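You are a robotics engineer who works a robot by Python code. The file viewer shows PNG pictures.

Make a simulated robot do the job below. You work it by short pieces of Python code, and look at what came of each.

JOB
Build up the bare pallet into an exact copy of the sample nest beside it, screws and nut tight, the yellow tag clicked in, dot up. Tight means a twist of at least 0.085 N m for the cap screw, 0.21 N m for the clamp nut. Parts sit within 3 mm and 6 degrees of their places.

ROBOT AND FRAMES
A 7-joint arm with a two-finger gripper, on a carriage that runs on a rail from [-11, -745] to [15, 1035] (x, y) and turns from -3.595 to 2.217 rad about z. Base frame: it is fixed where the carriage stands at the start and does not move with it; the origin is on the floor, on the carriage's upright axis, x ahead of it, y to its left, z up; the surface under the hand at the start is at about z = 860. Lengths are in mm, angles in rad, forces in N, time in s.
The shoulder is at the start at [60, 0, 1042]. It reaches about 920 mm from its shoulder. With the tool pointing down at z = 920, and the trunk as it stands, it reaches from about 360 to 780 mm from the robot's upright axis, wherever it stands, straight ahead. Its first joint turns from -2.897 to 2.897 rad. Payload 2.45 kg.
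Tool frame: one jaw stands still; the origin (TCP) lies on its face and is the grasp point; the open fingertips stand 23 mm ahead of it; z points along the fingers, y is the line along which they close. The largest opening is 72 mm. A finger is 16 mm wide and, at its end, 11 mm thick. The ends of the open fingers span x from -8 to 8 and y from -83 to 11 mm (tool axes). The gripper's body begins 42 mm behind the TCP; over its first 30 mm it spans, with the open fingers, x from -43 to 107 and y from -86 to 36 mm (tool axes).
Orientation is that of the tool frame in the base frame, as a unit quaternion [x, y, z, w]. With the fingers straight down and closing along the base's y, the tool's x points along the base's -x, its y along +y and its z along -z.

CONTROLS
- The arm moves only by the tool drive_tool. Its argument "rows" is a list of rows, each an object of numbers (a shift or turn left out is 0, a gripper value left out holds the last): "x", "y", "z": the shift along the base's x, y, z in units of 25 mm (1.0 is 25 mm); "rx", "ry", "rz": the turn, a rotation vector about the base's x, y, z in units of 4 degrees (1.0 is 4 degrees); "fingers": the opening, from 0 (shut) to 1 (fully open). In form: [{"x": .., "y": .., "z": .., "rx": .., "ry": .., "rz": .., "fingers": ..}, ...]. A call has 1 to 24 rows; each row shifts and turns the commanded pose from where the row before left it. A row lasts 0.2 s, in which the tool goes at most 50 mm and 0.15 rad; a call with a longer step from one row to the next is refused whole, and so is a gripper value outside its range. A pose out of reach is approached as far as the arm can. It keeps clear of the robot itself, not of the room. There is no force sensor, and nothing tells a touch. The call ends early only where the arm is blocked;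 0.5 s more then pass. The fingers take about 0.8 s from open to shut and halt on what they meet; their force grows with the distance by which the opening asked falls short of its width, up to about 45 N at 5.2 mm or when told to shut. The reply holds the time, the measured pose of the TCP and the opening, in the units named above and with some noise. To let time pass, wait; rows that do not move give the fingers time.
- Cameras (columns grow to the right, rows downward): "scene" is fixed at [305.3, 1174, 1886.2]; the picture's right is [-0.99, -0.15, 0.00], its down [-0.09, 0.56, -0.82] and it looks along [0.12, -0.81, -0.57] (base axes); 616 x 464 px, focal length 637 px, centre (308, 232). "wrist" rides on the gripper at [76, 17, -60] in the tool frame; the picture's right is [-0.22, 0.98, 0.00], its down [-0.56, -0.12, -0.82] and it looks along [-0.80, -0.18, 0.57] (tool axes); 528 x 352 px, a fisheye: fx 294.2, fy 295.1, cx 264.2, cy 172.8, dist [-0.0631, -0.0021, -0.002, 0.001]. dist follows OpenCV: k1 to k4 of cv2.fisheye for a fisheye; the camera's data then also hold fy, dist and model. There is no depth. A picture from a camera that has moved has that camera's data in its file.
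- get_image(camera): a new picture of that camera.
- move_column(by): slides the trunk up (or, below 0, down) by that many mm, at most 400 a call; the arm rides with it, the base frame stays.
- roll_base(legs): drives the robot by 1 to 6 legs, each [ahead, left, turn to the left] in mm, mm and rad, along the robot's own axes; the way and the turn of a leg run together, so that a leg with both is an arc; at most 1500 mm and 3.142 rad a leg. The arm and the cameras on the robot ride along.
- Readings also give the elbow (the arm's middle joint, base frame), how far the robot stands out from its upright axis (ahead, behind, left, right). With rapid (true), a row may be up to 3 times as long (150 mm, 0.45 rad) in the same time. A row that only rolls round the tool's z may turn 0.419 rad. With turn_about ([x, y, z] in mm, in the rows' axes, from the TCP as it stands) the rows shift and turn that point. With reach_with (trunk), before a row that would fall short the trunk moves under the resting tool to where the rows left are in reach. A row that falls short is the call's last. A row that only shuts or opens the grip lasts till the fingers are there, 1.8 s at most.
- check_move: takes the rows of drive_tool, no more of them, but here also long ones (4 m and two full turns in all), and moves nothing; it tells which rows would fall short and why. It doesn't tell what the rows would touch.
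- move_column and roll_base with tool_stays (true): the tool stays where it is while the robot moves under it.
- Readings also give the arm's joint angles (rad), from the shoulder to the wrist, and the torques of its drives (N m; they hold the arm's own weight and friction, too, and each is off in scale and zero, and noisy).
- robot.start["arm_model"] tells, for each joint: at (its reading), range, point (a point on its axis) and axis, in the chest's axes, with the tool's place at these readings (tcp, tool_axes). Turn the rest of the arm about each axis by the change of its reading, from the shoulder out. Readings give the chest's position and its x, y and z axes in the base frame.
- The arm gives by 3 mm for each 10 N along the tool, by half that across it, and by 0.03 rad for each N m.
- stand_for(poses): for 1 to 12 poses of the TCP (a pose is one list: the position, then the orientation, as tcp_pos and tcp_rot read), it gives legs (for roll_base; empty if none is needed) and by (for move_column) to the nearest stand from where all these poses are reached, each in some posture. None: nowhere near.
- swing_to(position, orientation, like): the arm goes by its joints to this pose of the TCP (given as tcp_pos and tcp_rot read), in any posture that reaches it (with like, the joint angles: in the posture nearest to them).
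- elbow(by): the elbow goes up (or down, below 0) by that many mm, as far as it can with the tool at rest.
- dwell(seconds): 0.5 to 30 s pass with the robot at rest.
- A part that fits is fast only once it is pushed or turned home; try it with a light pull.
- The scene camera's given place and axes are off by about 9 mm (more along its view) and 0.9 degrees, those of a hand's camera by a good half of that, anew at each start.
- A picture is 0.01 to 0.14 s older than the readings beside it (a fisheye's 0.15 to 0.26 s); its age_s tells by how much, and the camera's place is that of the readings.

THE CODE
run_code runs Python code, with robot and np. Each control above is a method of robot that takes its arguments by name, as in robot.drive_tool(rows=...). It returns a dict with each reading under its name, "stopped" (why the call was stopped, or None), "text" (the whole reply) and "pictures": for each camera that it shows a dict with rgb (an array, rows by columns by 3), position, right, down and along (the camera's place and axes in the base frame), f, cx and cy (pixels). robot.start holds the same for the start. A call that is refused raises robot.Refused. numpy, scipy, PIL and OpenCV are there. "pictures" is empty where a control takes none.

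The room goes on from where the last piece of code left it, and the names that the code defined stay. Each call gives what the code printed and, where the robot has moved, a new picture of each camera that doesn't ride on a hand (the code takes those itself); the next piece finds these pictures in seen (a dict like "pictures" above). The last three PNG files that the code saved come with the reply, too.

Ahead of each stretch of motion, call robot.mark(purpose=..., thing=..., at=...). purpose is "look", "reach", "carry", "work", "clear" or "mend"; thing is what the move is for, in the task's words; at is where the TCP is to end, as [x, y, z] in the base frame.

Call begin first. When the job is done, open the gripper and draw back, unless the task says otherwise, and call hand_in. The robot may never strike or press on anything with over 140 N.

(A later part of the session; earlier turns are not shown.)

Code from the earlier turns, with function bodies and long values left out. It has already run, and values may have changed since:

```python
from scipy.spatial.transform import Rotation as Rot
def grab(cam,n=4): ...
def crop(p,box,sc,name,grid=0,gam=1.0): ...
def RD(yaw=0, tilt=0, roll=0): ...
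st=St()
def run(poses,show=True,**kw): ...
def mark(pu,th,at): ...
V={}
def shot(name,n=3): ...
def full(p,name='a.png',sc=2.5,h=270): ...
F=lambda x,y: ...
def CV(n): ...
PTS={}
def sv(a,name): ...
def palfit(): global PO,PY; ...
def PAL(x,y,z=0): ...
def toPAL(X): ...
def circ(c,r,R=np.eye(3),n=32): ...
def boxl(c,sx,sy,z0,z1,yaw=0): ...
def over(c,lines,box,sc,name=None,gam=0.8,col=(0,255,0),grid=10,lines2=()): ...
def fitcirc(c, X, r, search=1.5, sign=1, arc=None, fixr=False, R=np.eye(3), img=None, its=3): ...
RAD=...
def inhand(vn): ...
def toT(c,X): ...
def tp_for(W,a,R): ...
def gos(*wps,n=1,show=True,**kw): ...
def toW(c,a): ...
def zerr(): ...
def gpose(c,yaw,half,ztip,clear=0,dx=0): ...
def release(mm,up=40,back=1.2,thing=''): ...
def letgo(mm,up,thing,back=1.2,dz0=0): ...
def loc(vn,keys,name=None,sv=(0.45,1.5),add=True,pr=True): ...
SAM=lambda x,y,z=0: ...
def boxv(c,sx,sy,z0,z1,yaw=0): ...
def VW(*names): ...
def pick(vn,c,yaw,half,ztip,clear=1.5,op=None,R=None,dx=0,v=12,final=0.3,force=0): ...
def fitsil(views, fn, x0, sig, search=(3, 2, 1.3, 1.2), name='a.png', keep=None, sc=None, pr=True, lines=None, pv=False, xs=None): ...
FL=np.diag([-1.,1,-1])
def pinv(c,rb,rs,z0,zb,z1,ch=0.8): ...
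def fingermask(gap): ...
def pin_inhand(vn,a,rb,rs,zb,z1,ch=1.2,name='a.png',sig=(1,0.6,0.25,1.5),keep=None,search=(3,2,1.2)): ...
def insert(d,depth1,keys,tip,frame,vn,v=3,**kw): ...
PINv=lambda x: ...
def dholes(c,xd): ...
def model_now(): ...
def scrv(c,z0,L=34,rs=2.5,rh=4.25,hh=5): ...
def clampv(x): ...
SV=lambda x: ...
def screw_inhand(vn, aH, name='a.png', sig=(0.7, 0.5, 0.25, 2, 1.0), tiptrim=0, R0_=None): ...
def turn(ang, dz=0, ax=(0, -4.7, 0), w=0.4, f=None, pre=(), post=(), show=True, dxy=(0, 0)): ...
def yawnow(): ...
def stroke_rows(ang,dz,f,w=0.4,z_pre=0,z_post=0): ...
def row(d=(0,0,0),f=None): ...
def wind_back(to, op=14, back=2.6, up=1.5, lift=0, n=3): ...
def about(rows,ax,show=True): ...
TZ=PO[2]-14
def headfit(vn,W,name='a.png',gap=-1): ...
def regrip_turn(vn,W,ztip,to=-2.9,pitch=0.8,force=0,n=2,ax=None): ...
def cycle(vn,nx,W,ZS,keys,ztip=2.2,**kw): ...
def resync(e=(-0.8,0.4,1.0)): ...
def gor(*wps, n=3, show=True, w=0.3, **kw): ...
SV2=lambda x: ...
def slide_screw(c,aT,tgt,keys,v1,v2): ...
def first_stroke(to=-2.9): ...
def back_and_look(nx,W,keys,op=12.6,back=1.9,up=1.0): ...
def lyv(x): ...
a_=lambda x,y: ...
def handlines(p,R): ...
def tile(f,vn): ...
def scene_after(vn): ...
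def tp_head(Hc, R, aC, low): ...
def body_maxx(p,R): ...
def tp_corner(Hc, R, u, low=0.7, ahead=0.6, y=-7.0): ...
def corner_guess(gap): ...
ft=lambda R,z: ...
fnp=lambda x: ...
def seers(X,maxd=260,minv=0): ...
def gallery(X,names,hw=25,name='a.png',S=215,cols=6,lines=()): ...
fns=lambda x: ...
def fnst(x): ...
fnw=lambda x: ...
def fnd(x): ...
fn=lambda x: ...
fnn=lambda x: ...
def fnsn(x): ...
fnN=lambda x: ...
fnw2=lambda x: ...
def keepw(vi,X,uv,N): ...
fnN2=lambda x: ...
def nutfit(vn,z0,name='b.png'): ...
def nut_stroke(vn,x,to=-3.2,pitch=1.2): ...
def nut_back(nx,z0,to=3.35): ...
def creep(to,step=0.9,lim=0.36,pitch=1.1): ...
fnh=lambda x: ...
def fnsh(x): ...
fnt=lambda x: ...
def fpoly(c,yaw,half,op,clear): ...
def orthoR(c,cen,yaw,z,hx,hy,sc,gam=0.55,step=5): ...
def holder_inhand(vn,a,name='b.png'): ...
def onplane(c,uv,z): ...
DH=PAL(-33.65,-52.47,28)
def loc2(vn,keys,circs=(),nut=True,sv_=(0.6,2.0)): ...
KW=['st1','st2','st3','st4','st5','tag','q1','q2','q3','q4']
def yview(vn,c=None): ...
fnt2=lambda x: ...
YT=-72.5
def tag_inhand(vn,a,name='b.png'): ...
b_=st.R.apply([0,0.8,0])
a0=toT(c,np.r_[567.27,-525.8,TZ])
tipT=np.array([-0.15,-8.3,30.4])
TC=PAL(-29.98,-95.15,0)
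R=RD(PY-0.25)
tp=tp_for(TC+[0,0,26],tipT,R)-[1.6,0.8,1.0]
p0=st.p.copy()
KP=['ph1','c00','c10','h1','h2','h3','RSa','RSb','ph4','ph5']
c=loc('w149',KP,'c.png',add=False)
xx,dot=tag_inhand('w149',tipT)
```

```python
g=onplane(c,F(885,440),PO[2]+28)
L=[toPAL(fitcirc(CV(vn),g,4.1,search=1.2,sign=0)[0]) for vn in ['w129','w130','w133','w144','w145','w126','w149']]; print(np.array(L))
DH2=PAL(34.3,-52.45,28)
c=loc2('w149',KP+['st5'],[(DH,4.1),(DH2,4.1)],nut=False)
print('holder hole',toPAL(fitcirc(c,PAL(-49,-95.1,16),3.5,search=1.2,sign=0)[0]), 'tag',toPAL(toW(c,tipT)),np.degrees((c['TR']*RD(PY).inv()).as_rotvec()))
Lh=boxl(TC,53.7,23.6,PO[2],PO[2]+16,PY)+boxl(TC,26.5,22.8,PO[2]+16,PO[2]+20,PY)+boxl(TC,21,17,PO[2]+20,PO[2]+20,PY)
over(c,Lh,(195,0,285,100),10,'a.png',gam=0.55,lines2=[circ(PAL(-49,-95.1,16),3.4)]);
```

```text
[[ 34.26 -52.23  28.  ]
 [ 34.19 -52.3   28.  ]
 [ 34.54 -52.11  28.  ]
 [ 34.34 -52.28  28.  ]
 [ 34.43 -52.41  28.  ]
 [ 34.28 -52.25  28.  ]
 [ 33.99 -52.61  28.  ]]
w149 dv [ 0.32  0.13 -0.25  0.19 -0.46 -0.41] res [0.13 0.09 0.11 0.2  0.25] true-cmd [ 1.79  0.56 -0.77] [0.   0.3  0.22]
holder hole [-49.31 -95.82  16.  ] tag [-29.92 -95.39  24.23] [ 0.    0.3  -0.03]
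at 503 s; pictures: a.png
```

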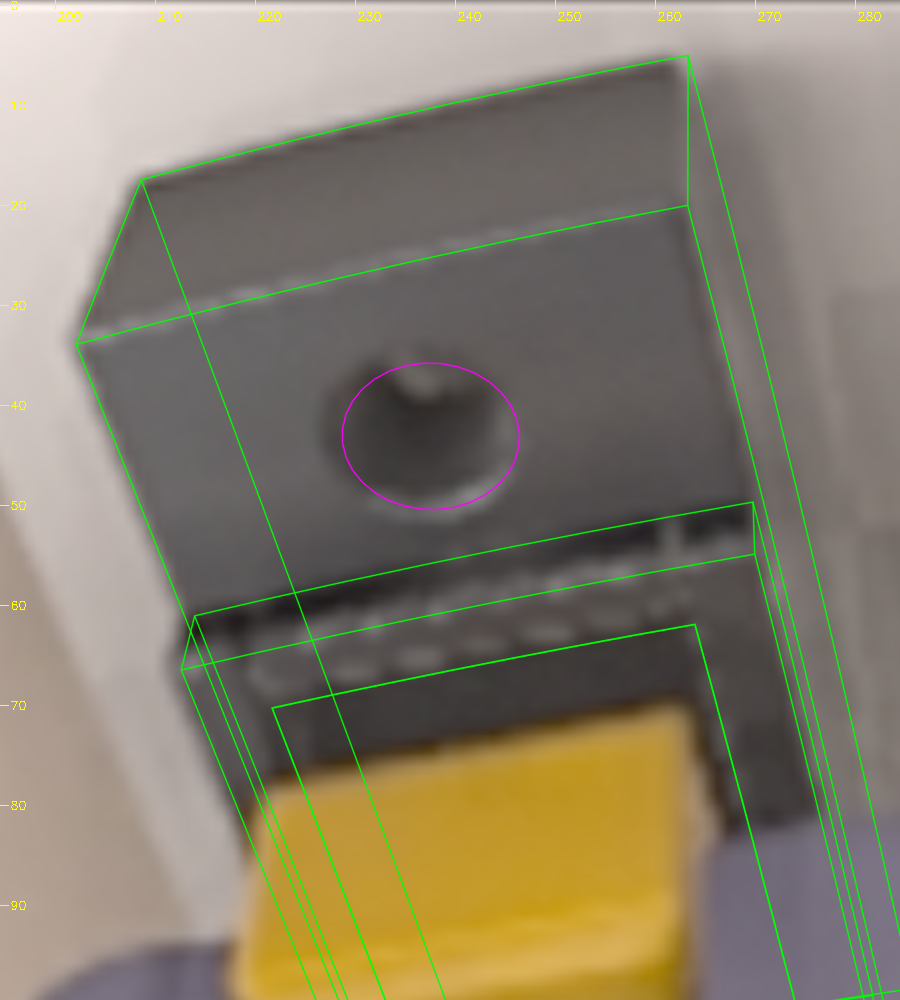

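```python
gos((st.p+[-0.25,-0.05,-8.5],None),v=3,n=3)
def tagstate(vn):
    shot(vn); c=loc2(vn,KP+['st5'],[(DH,4.1),(DH2,4.1)],nut=False)
    D=fitcirc(inhand(vn),dot,4.5,search=1.2,sign=0); 
    print('dot in hand',D[0],round(D[1],2),'tag bottom',toPAL(toW(c,tipT)),'dot',toPAL(fitcirc(c,toW(c,dot),4.5,search=1.2,sign=0)[0]),'tau',st.tau); return c
c=tagstate('w150'); crop(V['w150'],(180,0,330,150),6,'a.png',0,0.7)
```

```text
t504.4 tcp [ 478.3 -130.4  919.3] err [ 1.37  0.26 -0.19] roterr(deg) [0.   0.34 0.29] gap 15.0 
w150 dv [-0.01 -0.26  0.09 -0.14 -0.14 -0.08] res [0.03 0.09 0.15] true-cmd [1.36 0.36 0.53] [-0.    0.3   0.21]
dot in hand [-0.14 -8.28 16.41] 4.46 tag bottom [-30.59 -95.65  17.03] dot [-30.53 -95.63  31.02] tau [  0.44 -18.54   0.49  -5.15  -0.01   0.08  -0.01]
at 504 s; pictures: scene, a.png
```

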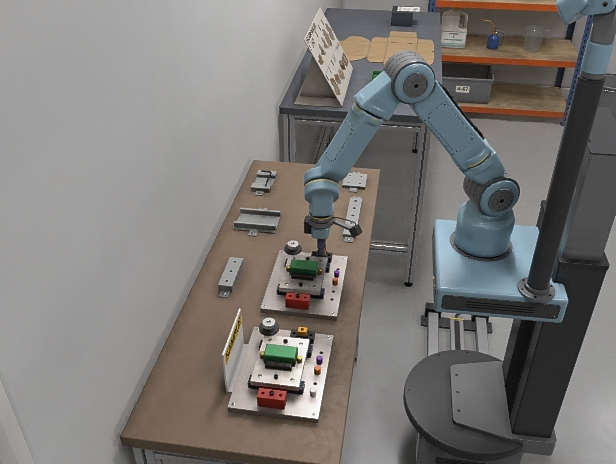

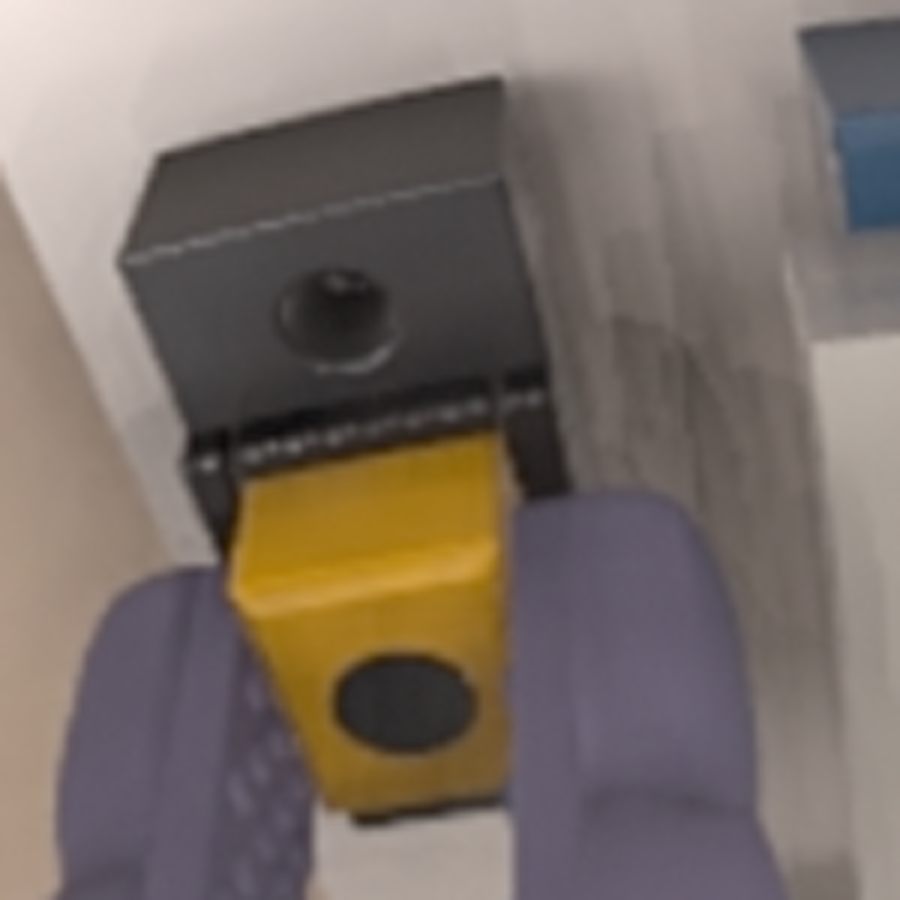

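```python
mark('work','yellow tag',st.p+[0,0,-1])
gos((st.p+[0.2,0.1,-8],None),v=2,n=3)
c=tagstate('w151'); crop(V['w151'],(180,0,330,150),6,'a.png',0,0.7)
```

```text
t506.3 tcp [ 478.  -129.5  918.3] err [0.87 1.06 6.81] roterr(deg) [-0.11  0.12  0.18] gap 15.0 
w151 dv [ 0.07 -0.26  0.06  0.06 -0.06  0.63] res [0.06 0.06 0.05] true-cmd [1.39 0.32 7.54] [-0.1   0.07  0.22]
dot in hand [-0.14 -8.28 16.41] 4.47 tag bottom [-30.24 -95.64  16.05] dot [-30.24 -95.59  30.05] tau [  0.38 -11.07   0.78  -1.36   0.16   0.33   0.06]
at 506 s; pictures: scene, a.png
```

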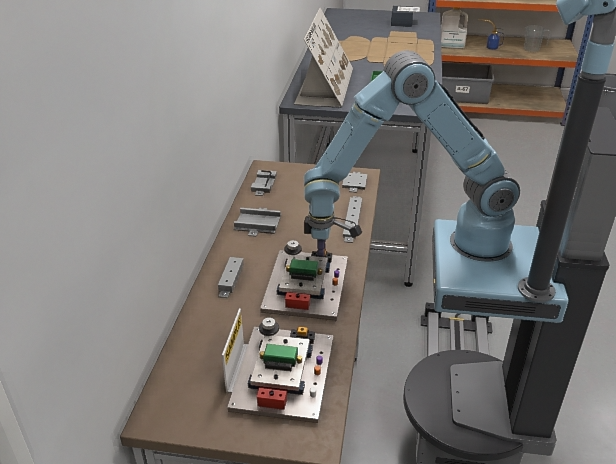

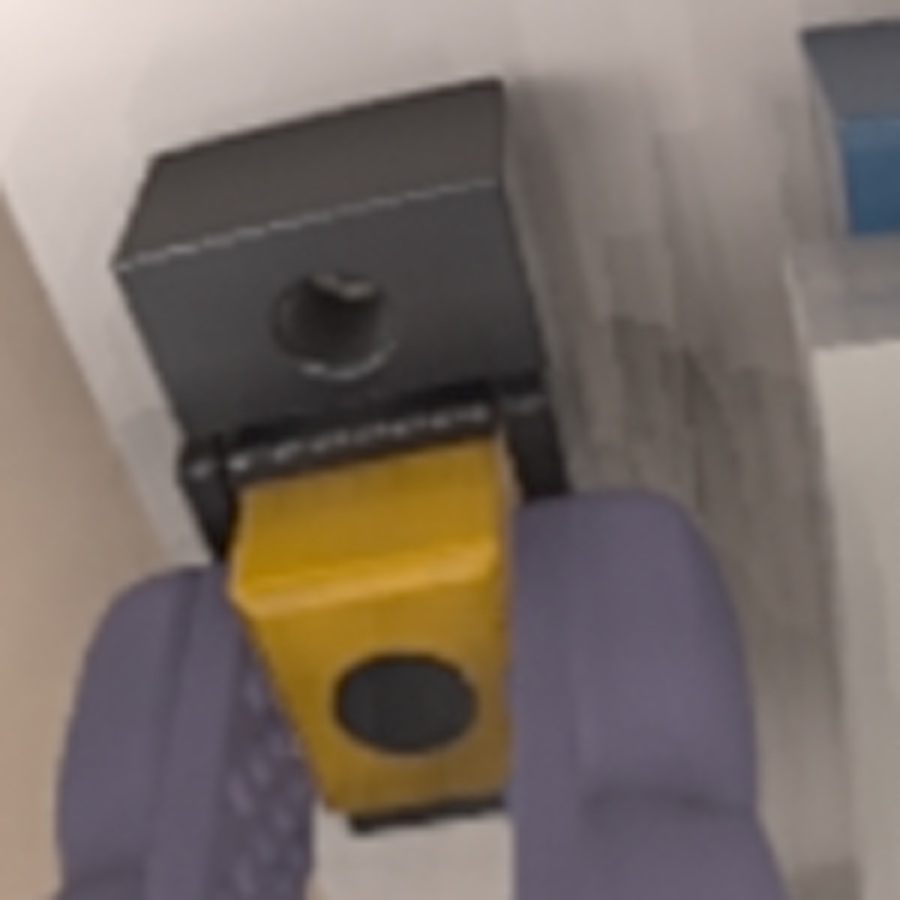

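```python
mark('work','yellow tag',st.p+[0,0,9.5])
gos((st.p+[0,0,9.7],None),v=3,n=3)
c=tagstate('w152')
sv(np.hstack([over(inhand(k),[],(190,0,300,150),5.5,gam=0.7,grid=10) for k in('w151','w152')]),'a.png')
```

```text
t508.0 tcp [ 478.7 -129.5  921. ] err [ 1.57  1.06 -0.19] roterr(deg) [0.   0.11 0.29] gap 15.0 
w152 dv [-0.21 -0.28  0.13  0.05 -0.57  0.05] res [0.02 0.13 0.19] true-cmd [ 1.33  0.24 -0.35] [0.06 0.1  0.18]
dot in hand [-0.15 -8.28 16.41] 4.46 tag bottom [-30.32 -95.63  17.85] dot [-30.3  -95.62  31.84] tau [  0.21 -18.77   0.43  -4.24   0.01   0.62   0.05]
at 508 s; pictures: scene, a.png
```

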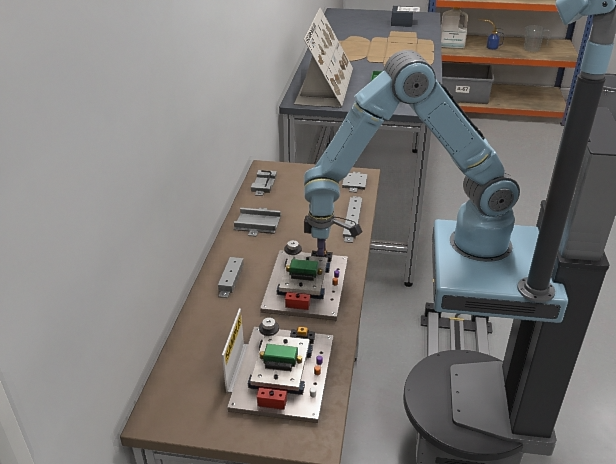

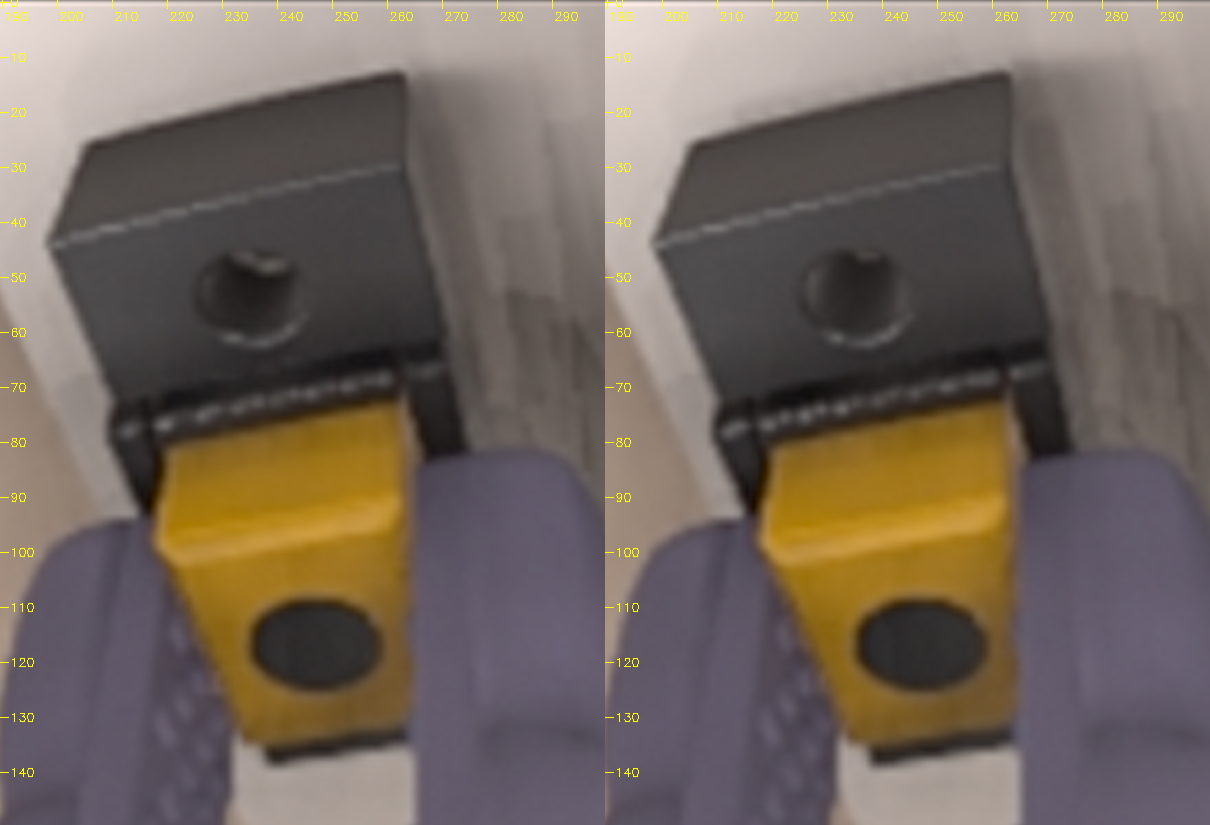

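```python
xwp=fitsil(VW('w146','w147','w127','w128','w142'),fnp,[504.5,-531.7,6.8,3.8,9.2,25.1],[3,3,0.1,0.1,0.3,0.3],search=(3,2,1.2),name='c.png')
mark('work','yellow tag',st.p+[0,0,-2])
gos((st.p+[0,0,-5],None),v=3,n=2)
c=tagstate('w153')
```

```text
fit [ 504.58 -531.6     6.84    3.77    9.31   25.56] sd [0.07 0.04 0.04 0.07 0.19 0.08] rms 0.24
t509.1 tcp [ 479.2 -129.3  918.4] err [2.07 1.26 2.21] roterr(deg) [0.   0.11 0.18] gap 15.0 
w153 dv [-0.64 -0.49 -0.32 -0.14 -0.13  0.76] res [0.07 0.15 0.18] true-cmd [1.81 0.33 2.53] [-0.04  0.08  0.25]
dot in hand [-0.15 -8.27 16.41] 4.46 tag bottom [-29.82 -95.59  15.74] dot [-29.81 -95.55  29.73] tau [  0.08 -15.48   1.    -2.85   0.09   0.53   0.07]
at 509 s; pictures: scene, c.png
```

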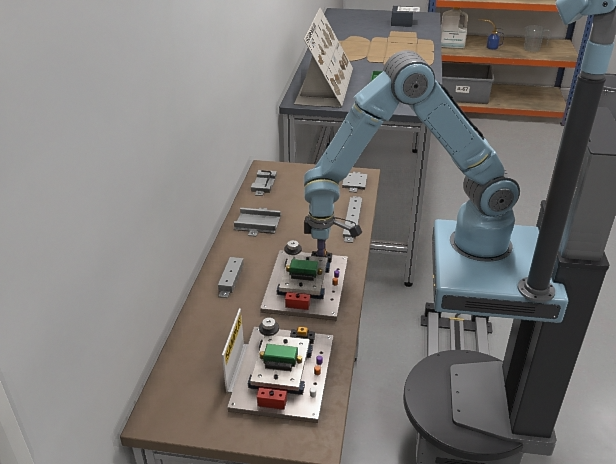

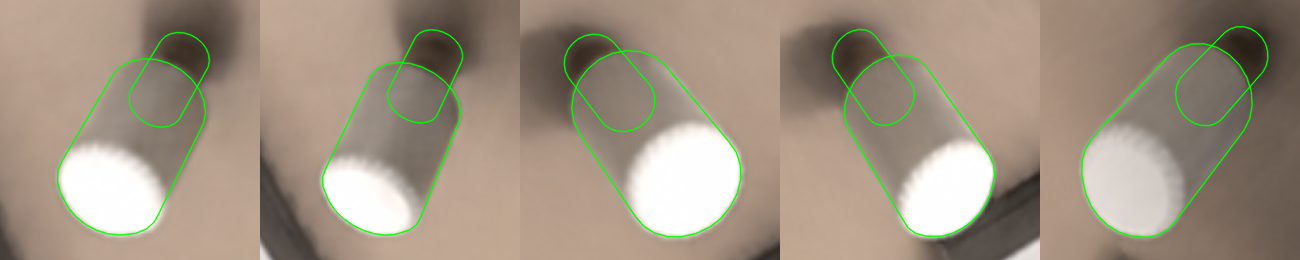

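```python
letgo(22,22,'yellow tag',dz0=2.0)
R=RD(0); hov=gpose(xwp[:2],0,6.8,TZ+25.1+12,3.5)-[1.5,0.3,0.5]
mark('reach','white plug',gpose(xwp[:2],0,6.8,TZ+13.9,0.3))
p0=st.p.copy()
gos((p0+[2,-35,4],R),([hov[0]-2,hov[1]+40,940],R),(hov+[0,0,10],R,None,22),(hov,R,None,12),n=3,blend=0.6)
KW=['st1','st2','st3','st4','st5','q1','q2','q3','q4']
shot('w154'); c=loc('w154',KW,add=False); full(V['w154'])
xw1=fitsil(VW('w154'),fnp,[xwp[0],xwp[1],6.8,3.8,9.2,25.2],[2,2,0.1,0.1,0.3,0.3],search=(4,3,2,1.2),name='b.png'); print(toT(c,np.r_[xw1[:2],TZ]))
```

```text
t510.6 tcp [ 478.6 -128.3  939.3] err [ 1.45  1.06 -0.89] roterr(deg) [0.   0.11 0.18] gap 21.7 
t513.8 tcp [ 502.7 -520.6  919.4] err [-0.38  0.4   1.21] roterr(deg) [-0.11  0.    0.11] gap 21.7 
w154 dv [ 0.05  0.06 -0.04  0.07 -0.05 -0.  ] sd [0.16 0.31 0.37] q3:0.0 | true-cmd [0.01 0.5  0.15] [-0.14  0.06  0.09]
fit [ 504.72 -531.77    6.9     3.78    9.18   25.17] sd [0.2  0.1  0.06 0.1  0.27 0.25] rms 0.25
[ -1.68 -11.12  59.77]
at 514 s; pictures: scene, a.png, b.png
```

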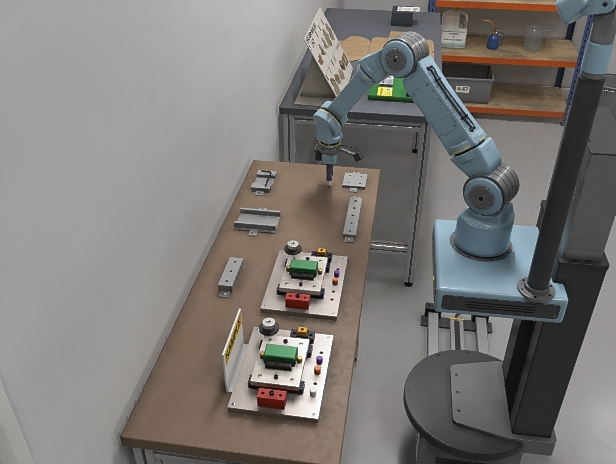

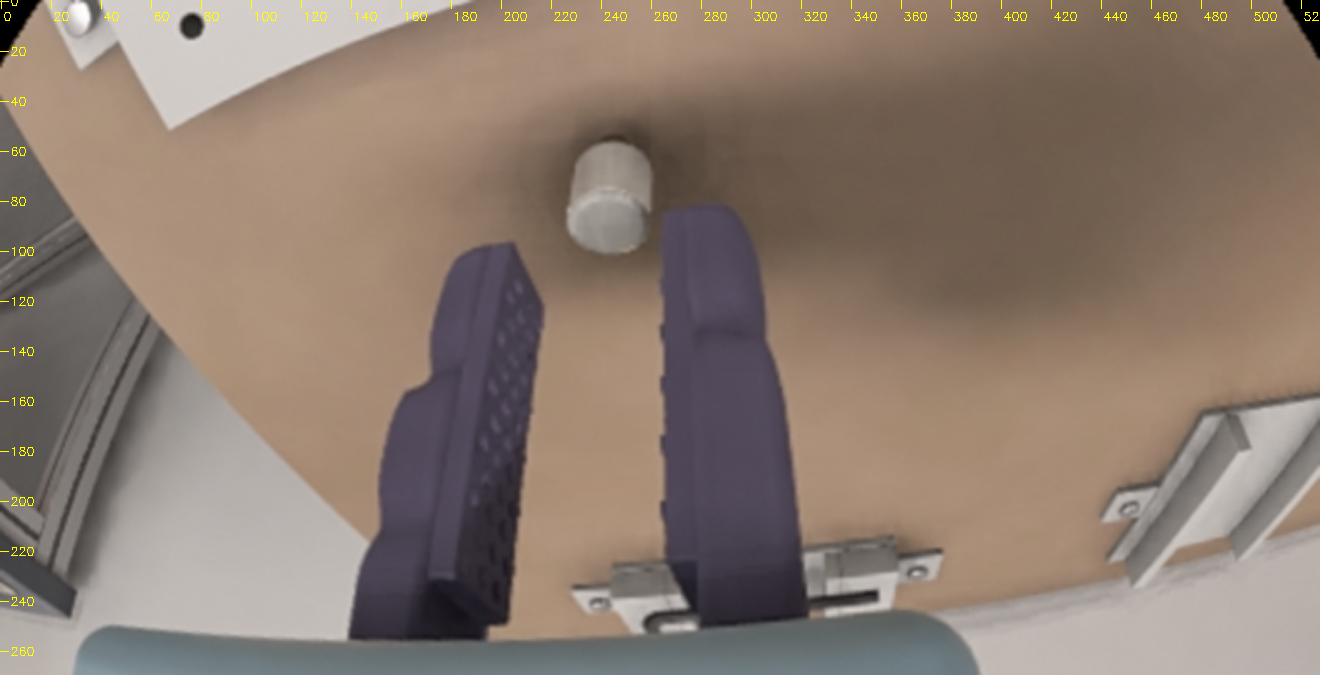

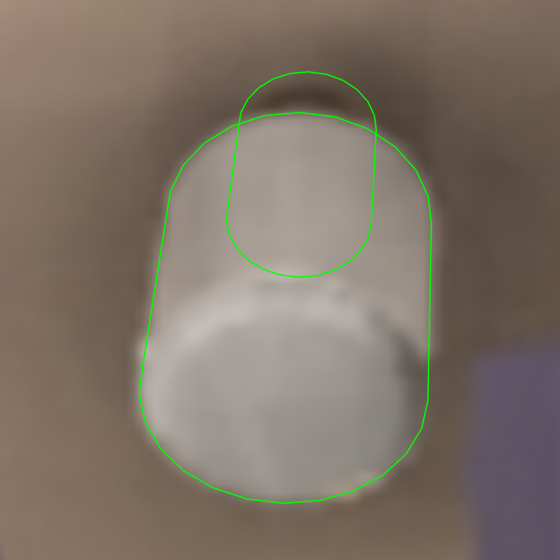

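```python
pick('w154',xw1[:2],0,6.8,TZ+9.2+3+1.7)
shot('w155'); c=loc('w155',KW,add=False)
a0=toT(c,np.r_[xw1[:2],TZ]); print('a0',a0)
a1,lean=pin_inhand('w155',[a0[0],-st.gap/2-0.9,a0[2]],6.8,3.8,9.2,25.1,ch=1.0,name='b.png'); print(a1,lean); full(V['w155'])
```

```text
t515.9 tcp [ 504.8 -523.6  894.4] err [ 0.09  0.97 -0.95] roterr(deg) [0.   0.11 0.18] gap 11.9 
w155 dv [-0.62 -0.14  0.08 -0.1   0.18 -0.26] sd [0.15 0.34 0.34] q3:0.0 | true-cmd [ 0.57  0.62 -0.42] [-0.04  0.18  0.18]
a0 [ 0.46 -7.79 36.34]
fit [ 0.28 -7.28 36.35 -1.69] sd [0.26 0.11 0.23 0.81] rms 0.26
[-0.22 -7.28 36.34] -1.6933779553700572
at 516 s; pictures: scene, b.png, a.png
```

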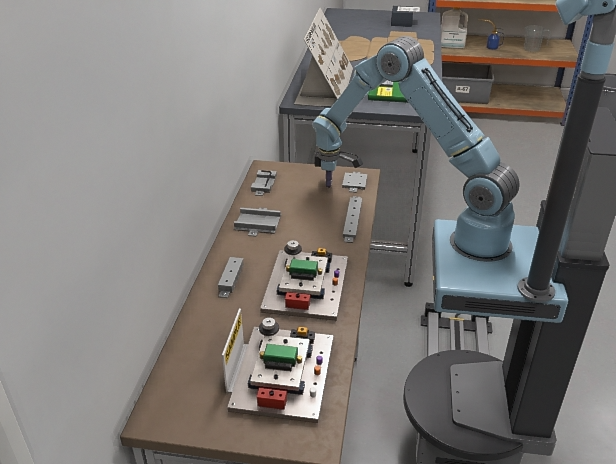

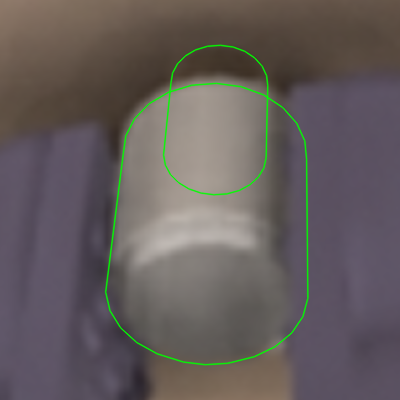

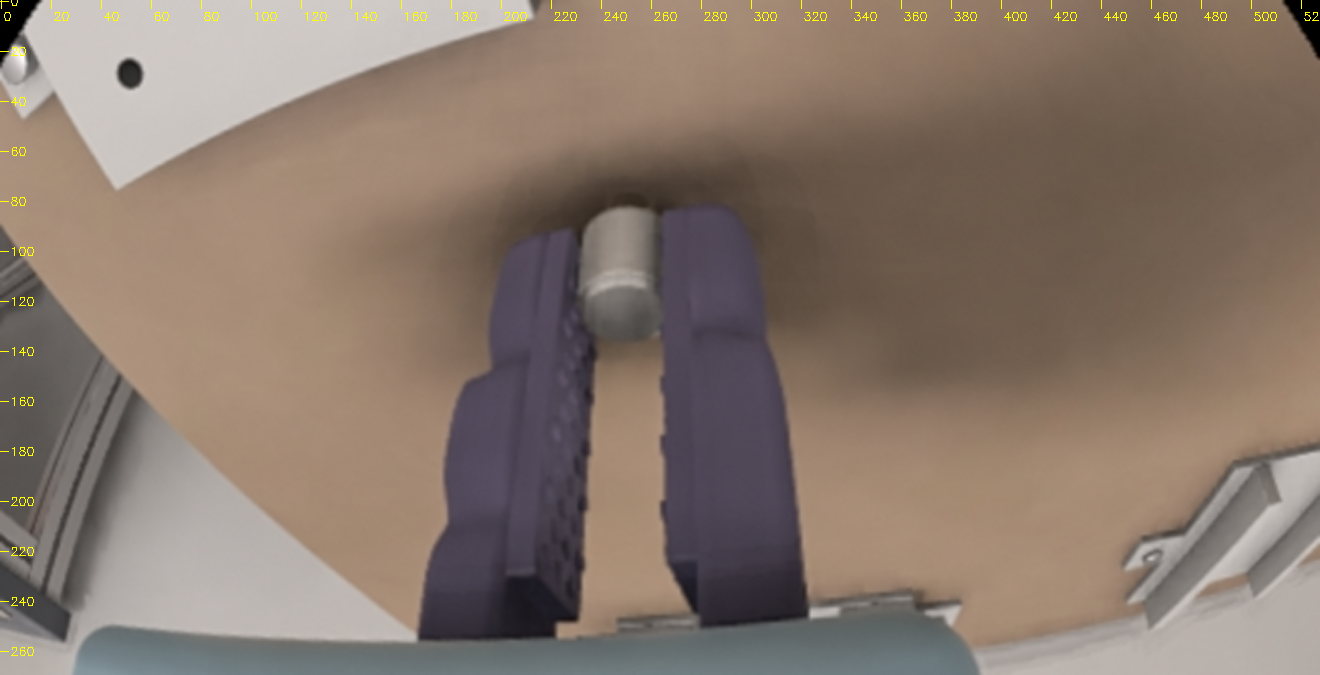

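```python
tipWh=np.array([0.4,-7.15,36.35])
R=RD(0); tp=tp_for(PTS['ph5']+[0,0,7],tipWh,R)-[1.4,0.6,0.5]
mark('carry','white plug',tp-[0,0,16])
p0=st.p.copy()
gos((p0+[0,0,18],None,None,14),(p0+[-5,28,64],R),([441,-130,962],R),(tp+[0,-26,38],R),(tp+[0,0,15],R,None,22),(tp,R,None,12),n=3,blend=0.5,v=44)
KP=['ph1','ph4','ph5','c00','c01','c10','c11','RSa','RSb','s00','s10','sph1','stag']
shot('w156'); c=loc('w156',KP,'b.png',add=False); print(toPAL(toW(c,tipWh))); full(V['w156'])
```

```text
t520.2 tcp [435.  25. 914.] err [ 2.99  0.53 -1.44] roterr(deg) [0.   0.11 0.11] gap 11.9 
w156 dv [ 0.03  0.68  0.07  0.68 -0.11 -0.54] sd [0.09 0.08 0.09] ph1:0.1 ph4:0.1 ph5:0.2 c00:0.0 RSa:0.3 s00:0.2 s10:0.2 stag:0.1 | true-cmd [ 3.09  1.34 -1.07] [-0.05  0.13  0.03]
[-76.44  60.91   5.43]
at 520 s; pictures: scene, b.png, a.png
```

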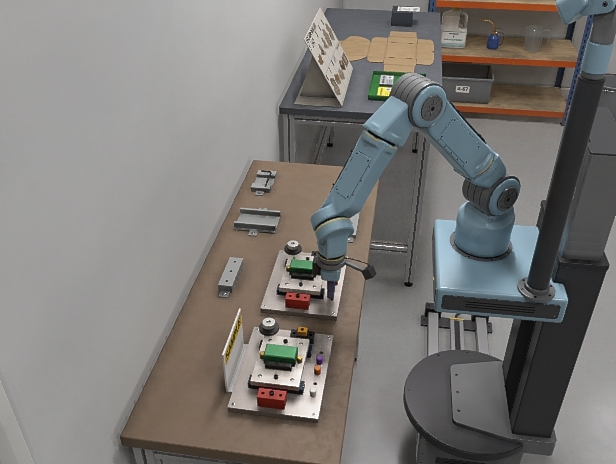

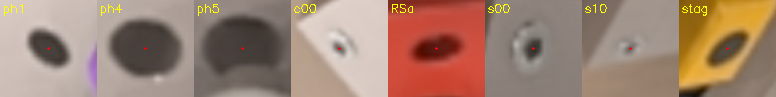

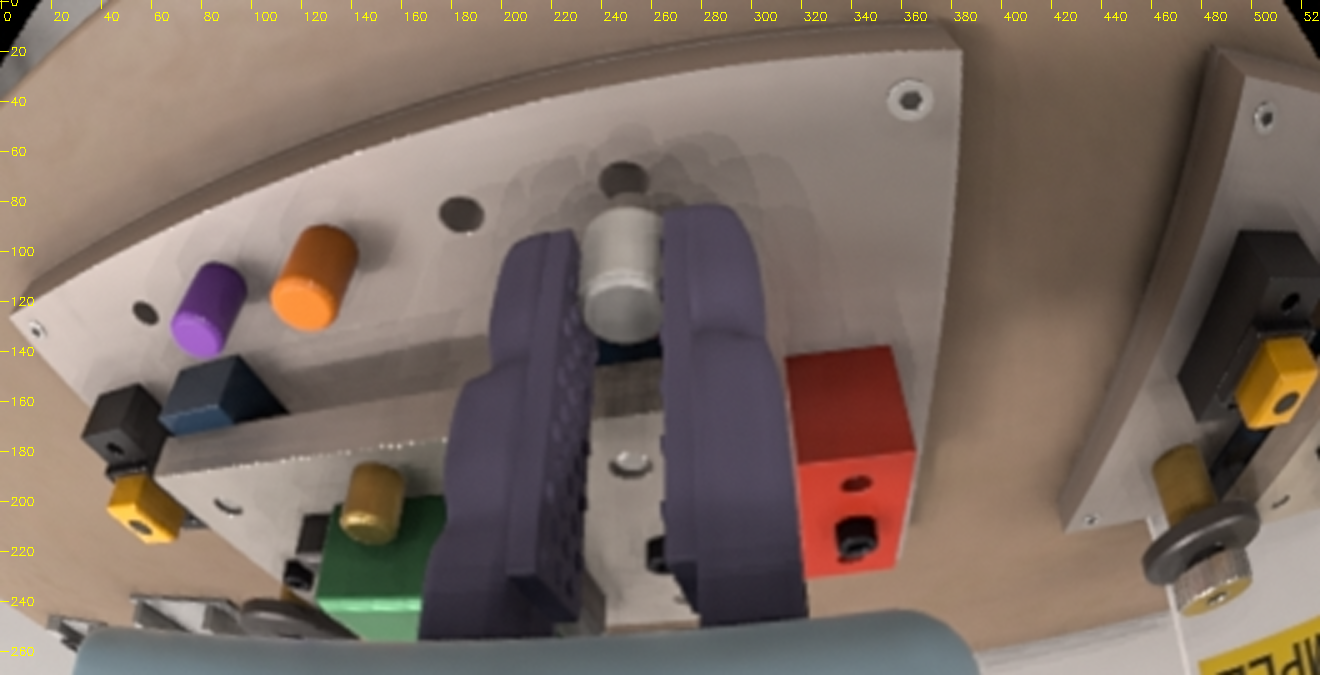

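```python
d=PTS['ph5'][:2]-toW(c,tipWh)[:2]; print(d)
KP=[k for k in KP if k!='ph5']
c,b=insert(d,9.5,KP,tipWh,toPAL,'w157'); full(V['w157']); print(st.tau)
```

```text
[-1.61 -0.71]
t521.9 tcp [433.2  23.8 905.7] err [ 2.81  0.04 -0.24] roterr(deg) [0.   0.   0.11] gap 11.9 
w157 dv [-0.07  0.33  0.08 -0.72 -0.27 -0.7 ] sd [0.11 0.18 0.09] ph1:0.0 c00:0.2 c01:0.9 RSa:0.6 s00:0.1 s10:0.5 stag:0.1 | true-cmd [ 2.65  1.14 -0.39] [-0.06  0.09  0.06]
tip at [-78.45  59.97  -3.39]
[ -0.02 -20.98   1.16  -5.71   0.11   0.25  -0.05]
at 522 s; pictures: scene, a.png
```

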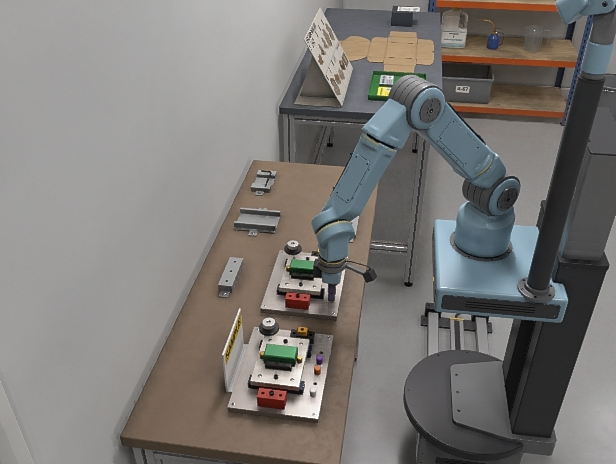

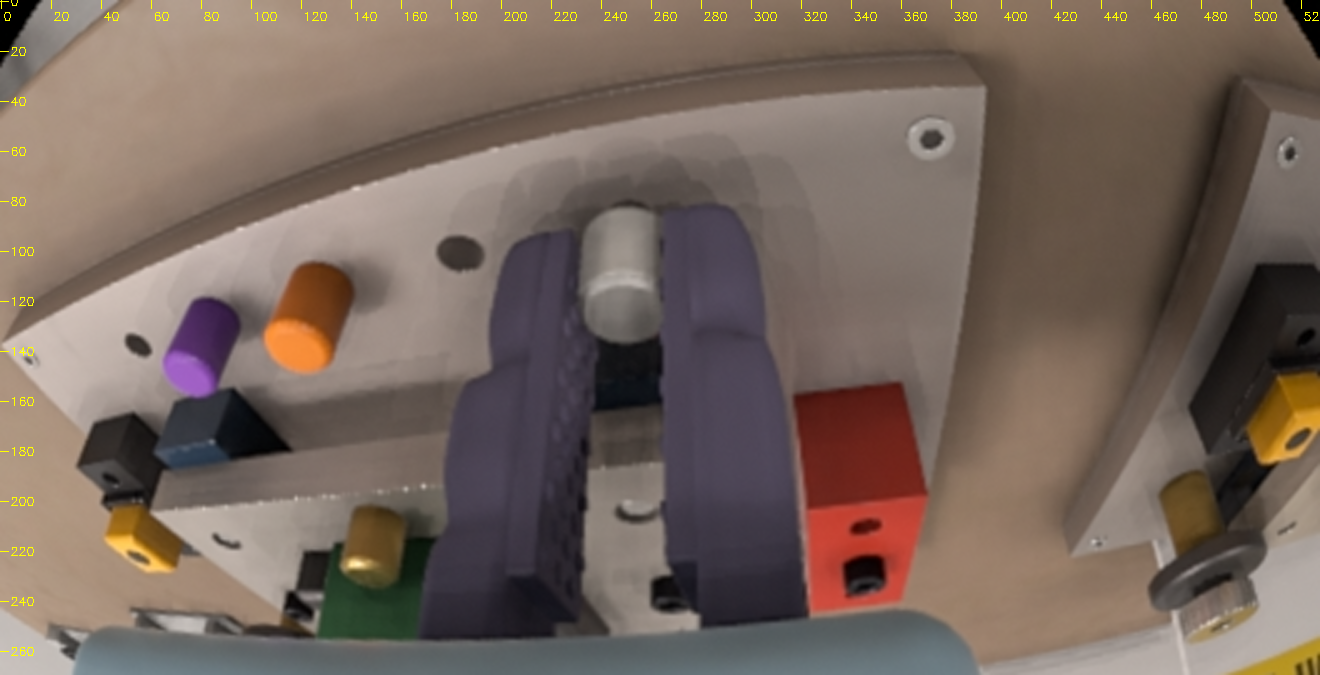

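```python
mark('work','white plug',st.p+[0,0,-6])
gos((st.p+[0.3,0.1,-9.0],None),v=3,n=3)
shot('w158'); c=loc('w158',KP,add=False); print(toPAL(toW(c,tipWh)),st.tau)
```

```text
t523.6 tcp [433.2  25.3 900.5] err [2.51 1.44 3.56] roterr(deg) [-0.11  0.    0.11] gap 11.9 
w158 dv [-0.24 -0.11 -0.52 -0.8   0.05 -1.33] sd [0.14 0.13 0.11] ph1:0.1 c00:0.1 RSa:0.1 s00:0.3 s10:0.4 | true-cmd [2.41 1.02 2.84] [-0.1   0.07  0.03]
[-78.38  59.93  -9.15] [ -0.02 -17.59   0.95  -4.4    0.06   0.05   0.02]
at 524 s; pictures: scene
```

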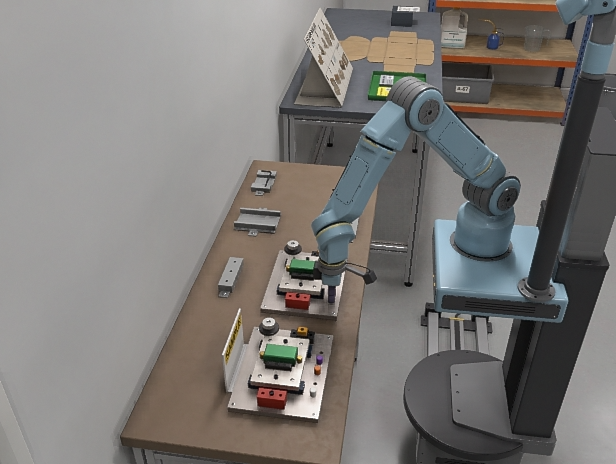

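```python
ps=release(22,30,1.2,'white plug'); ps=[(a+[0,0,3.0],b,c_) for a,b,c_ in ps]
END=np.array([410,95,1025.]); mark('clear','white plug',END)
run(ps,show=False)
p0=st.p.copy()
gos((p0+[0,0,26],None,22/72,16),(p0+[-8,22,75],None,45/72),(END,None,1.0),n=3,blend=0.5,v=32)
KA=['ph1','ph4','c00','c01','c10','c11','RSa','RSb','s00','s10','sph1','stag','sreda','sredb','h1','h2','h3','st5','st4']
shot('w159',5); c=loc('w159',KA,add=False); full(V['w159'])
```

```text
t526.4 tcp [ 408.8   94.6 1024.8] err [-1.2 -0.4 -0.2] roterr(deg) [-0.11 -0.11  0.  ] gap 71.7 
Traceback (most recent call last):
  File "code191", line 7, in <module>
    shot('w159',5); c=loc('w159',KA,add=False); full(V['w159'])
                      ~~~^^^^^^^^^^^^^^^^^^^^^
  File "code28", line 15, in loc
    u=proj(c,PTS[k]); rp=np.linalg.norm(proj(c,circ(PTS[k],RAD[k]))-u,axis=1).max()
                                                           ~~~^^^
KeyError: 'sreda'
at 526 s; pictures: scene
```

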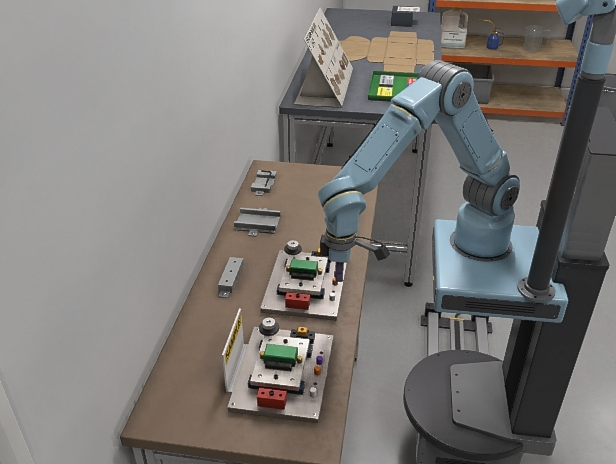

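```python
KA=[k for k in KA if k in RAD]
c=loc('w159',KA,add=False); full(V['w159'],'a.png')
S=grab('scene',8); crop(S,(215,230,365,430),5,'b.png',0,0.85)
def nest(Fr):
    L=[]
    def B(x,y,sx,sy,z0,z1): L.extend(boxl(Fr(x,y,0),sx,sy,Fr(0,0,z0)[2],Fr(0,0,z1)[2],PY)[1:8:2])
    for y in(-30,0,60): L.append(circ(Fr(-78,y+0.15,16),6.2))
    B(-30,-95.1,54,24,0,16); B(-30,-95.1,20,16,16,30); L.append(circ(Fr(43.9,-86,50),14)); L.append(circ(Fr(43.9,-86,35),22.4))
    return L
sv(over(c,nest(PAL)+nest(SAM),(60,0,528,210),2.85,grid=0),'c.png')
```

```text
w159 dv [ 0.44  0.99  0.47  0.47 -0.68  0.37] sd [0.17 0.19 0.19] ph1:0.1 ph4:0.0 c00:0.2 RSa:0.1 RSb:0.3 s10:0.6 sph1:0.1 stag:0.2 h1:0.1 h2:0.1 h3:0.2 st5:0.0 | true-cmd [-0.61  0.47  0.51] [-0.07 -0.04  0.02]
at 526 s; pictures: a.png, b.png, c.png
```

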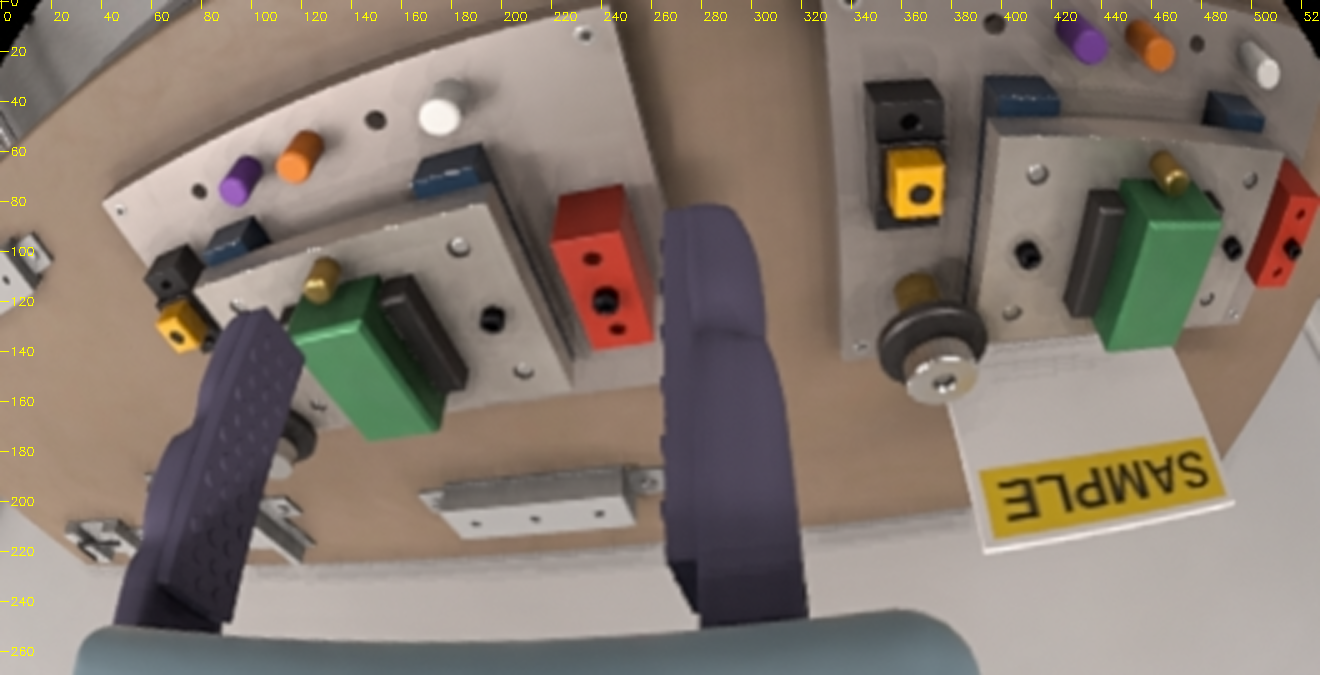

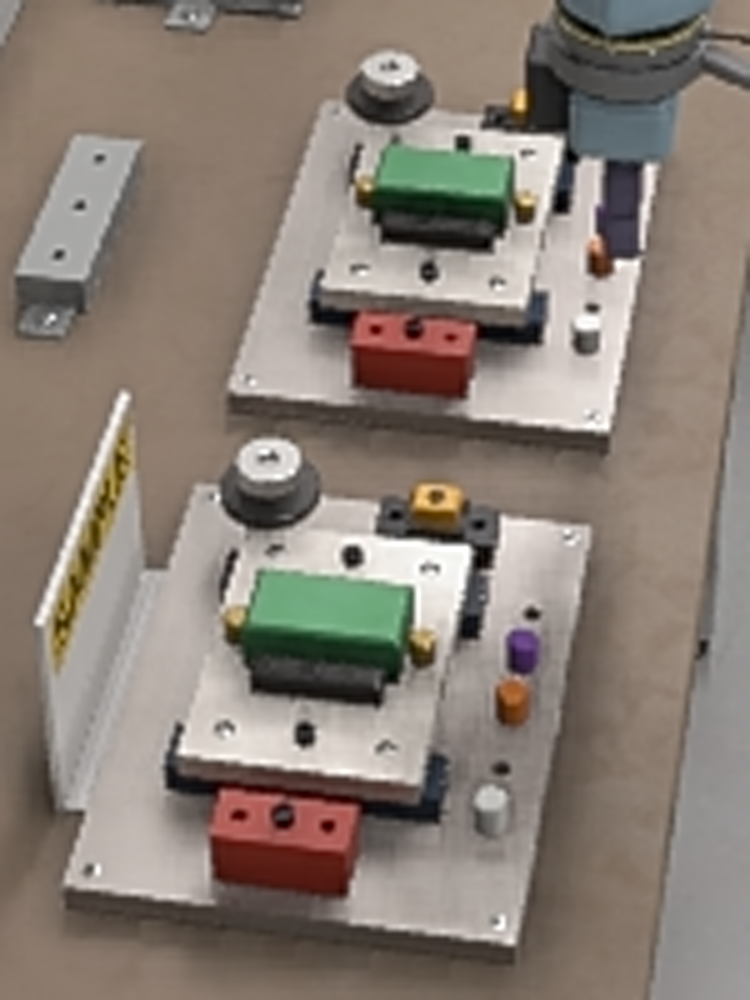

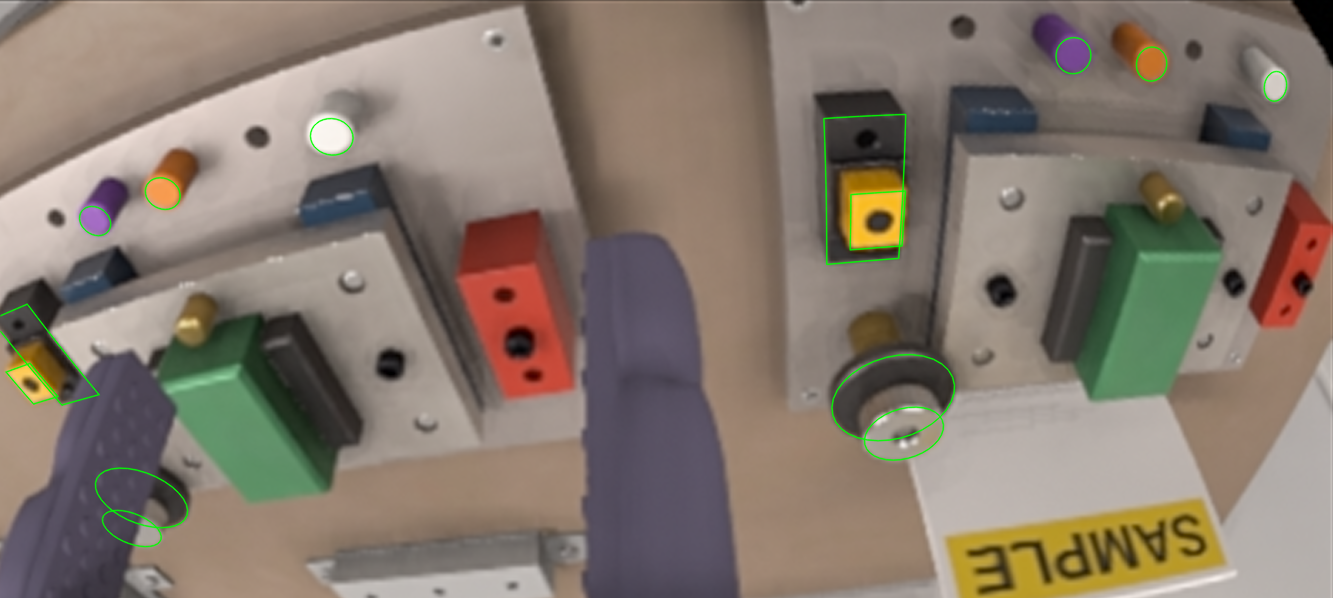

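```python
c=CV('w159')
def pair(z,cx=0,cy=0,hx=100,hy=120,sc=2.7):
    return np.hstack([orthoR(c,Fr(cx,cy,0),PY,Fr(0,0,z)[2],hx,hy,sc,gam=0.75,step=20) for Fr in(PAL,SAM)])
sv(np.vstack([pair(12,hy=110),pair(28,hy=110)]),'a.png')
# green block, bars, pins, red block on both nests
for nm,Fr in(('copy',PAL),('sample',SAM)):
    def gv(vn):
        cc=dict(CV(vn)); a=cc['rgb'].astype(np.float32); s=(a[...,1]-a[...,0])/(a[...,1]+a[...,0]+20); cc['rgb']=np.repeat(np.clip((s+0.02)*1500,0,255)[...,None],3,2); return (cc,V[vn]['gap'])
    def rv(vn):
        cc=dict(CV(vn)); a=cc['rgb'].astype(np.float32); s=(a[...,0]-a[...,1])/(a[...,1]+a[...,0]+20); cc['rgb']=np.repeat(np.clip((s-0.12)*1200,0,255)[...,None],3,2); return (cc,V[vn]['gap'])
    print(nm,'green top centre',)
    for vn in ['w159']:
        cc=gv(vn)[0]; P=Fr(0,0,53.6)
        im=orthoR(c,P,PY,P[2],50,35,6,gam=0.75,step=10); globals()['g_'+nm]=im
    P=Fr(0,88,0); globals()['r_'+nm]=orthoR(c,P,PY,PTS['RSa'][2],50,25,6,gam=0.75,step=10)
sv(np.vstack([np.hstack([g_copy,g_sample]),np.hstack([r_copy,r_sample])]),'b.png')
```

```text
copy green top centre
sample green top centre
at 526 s; pictures: a.png, b.png
```

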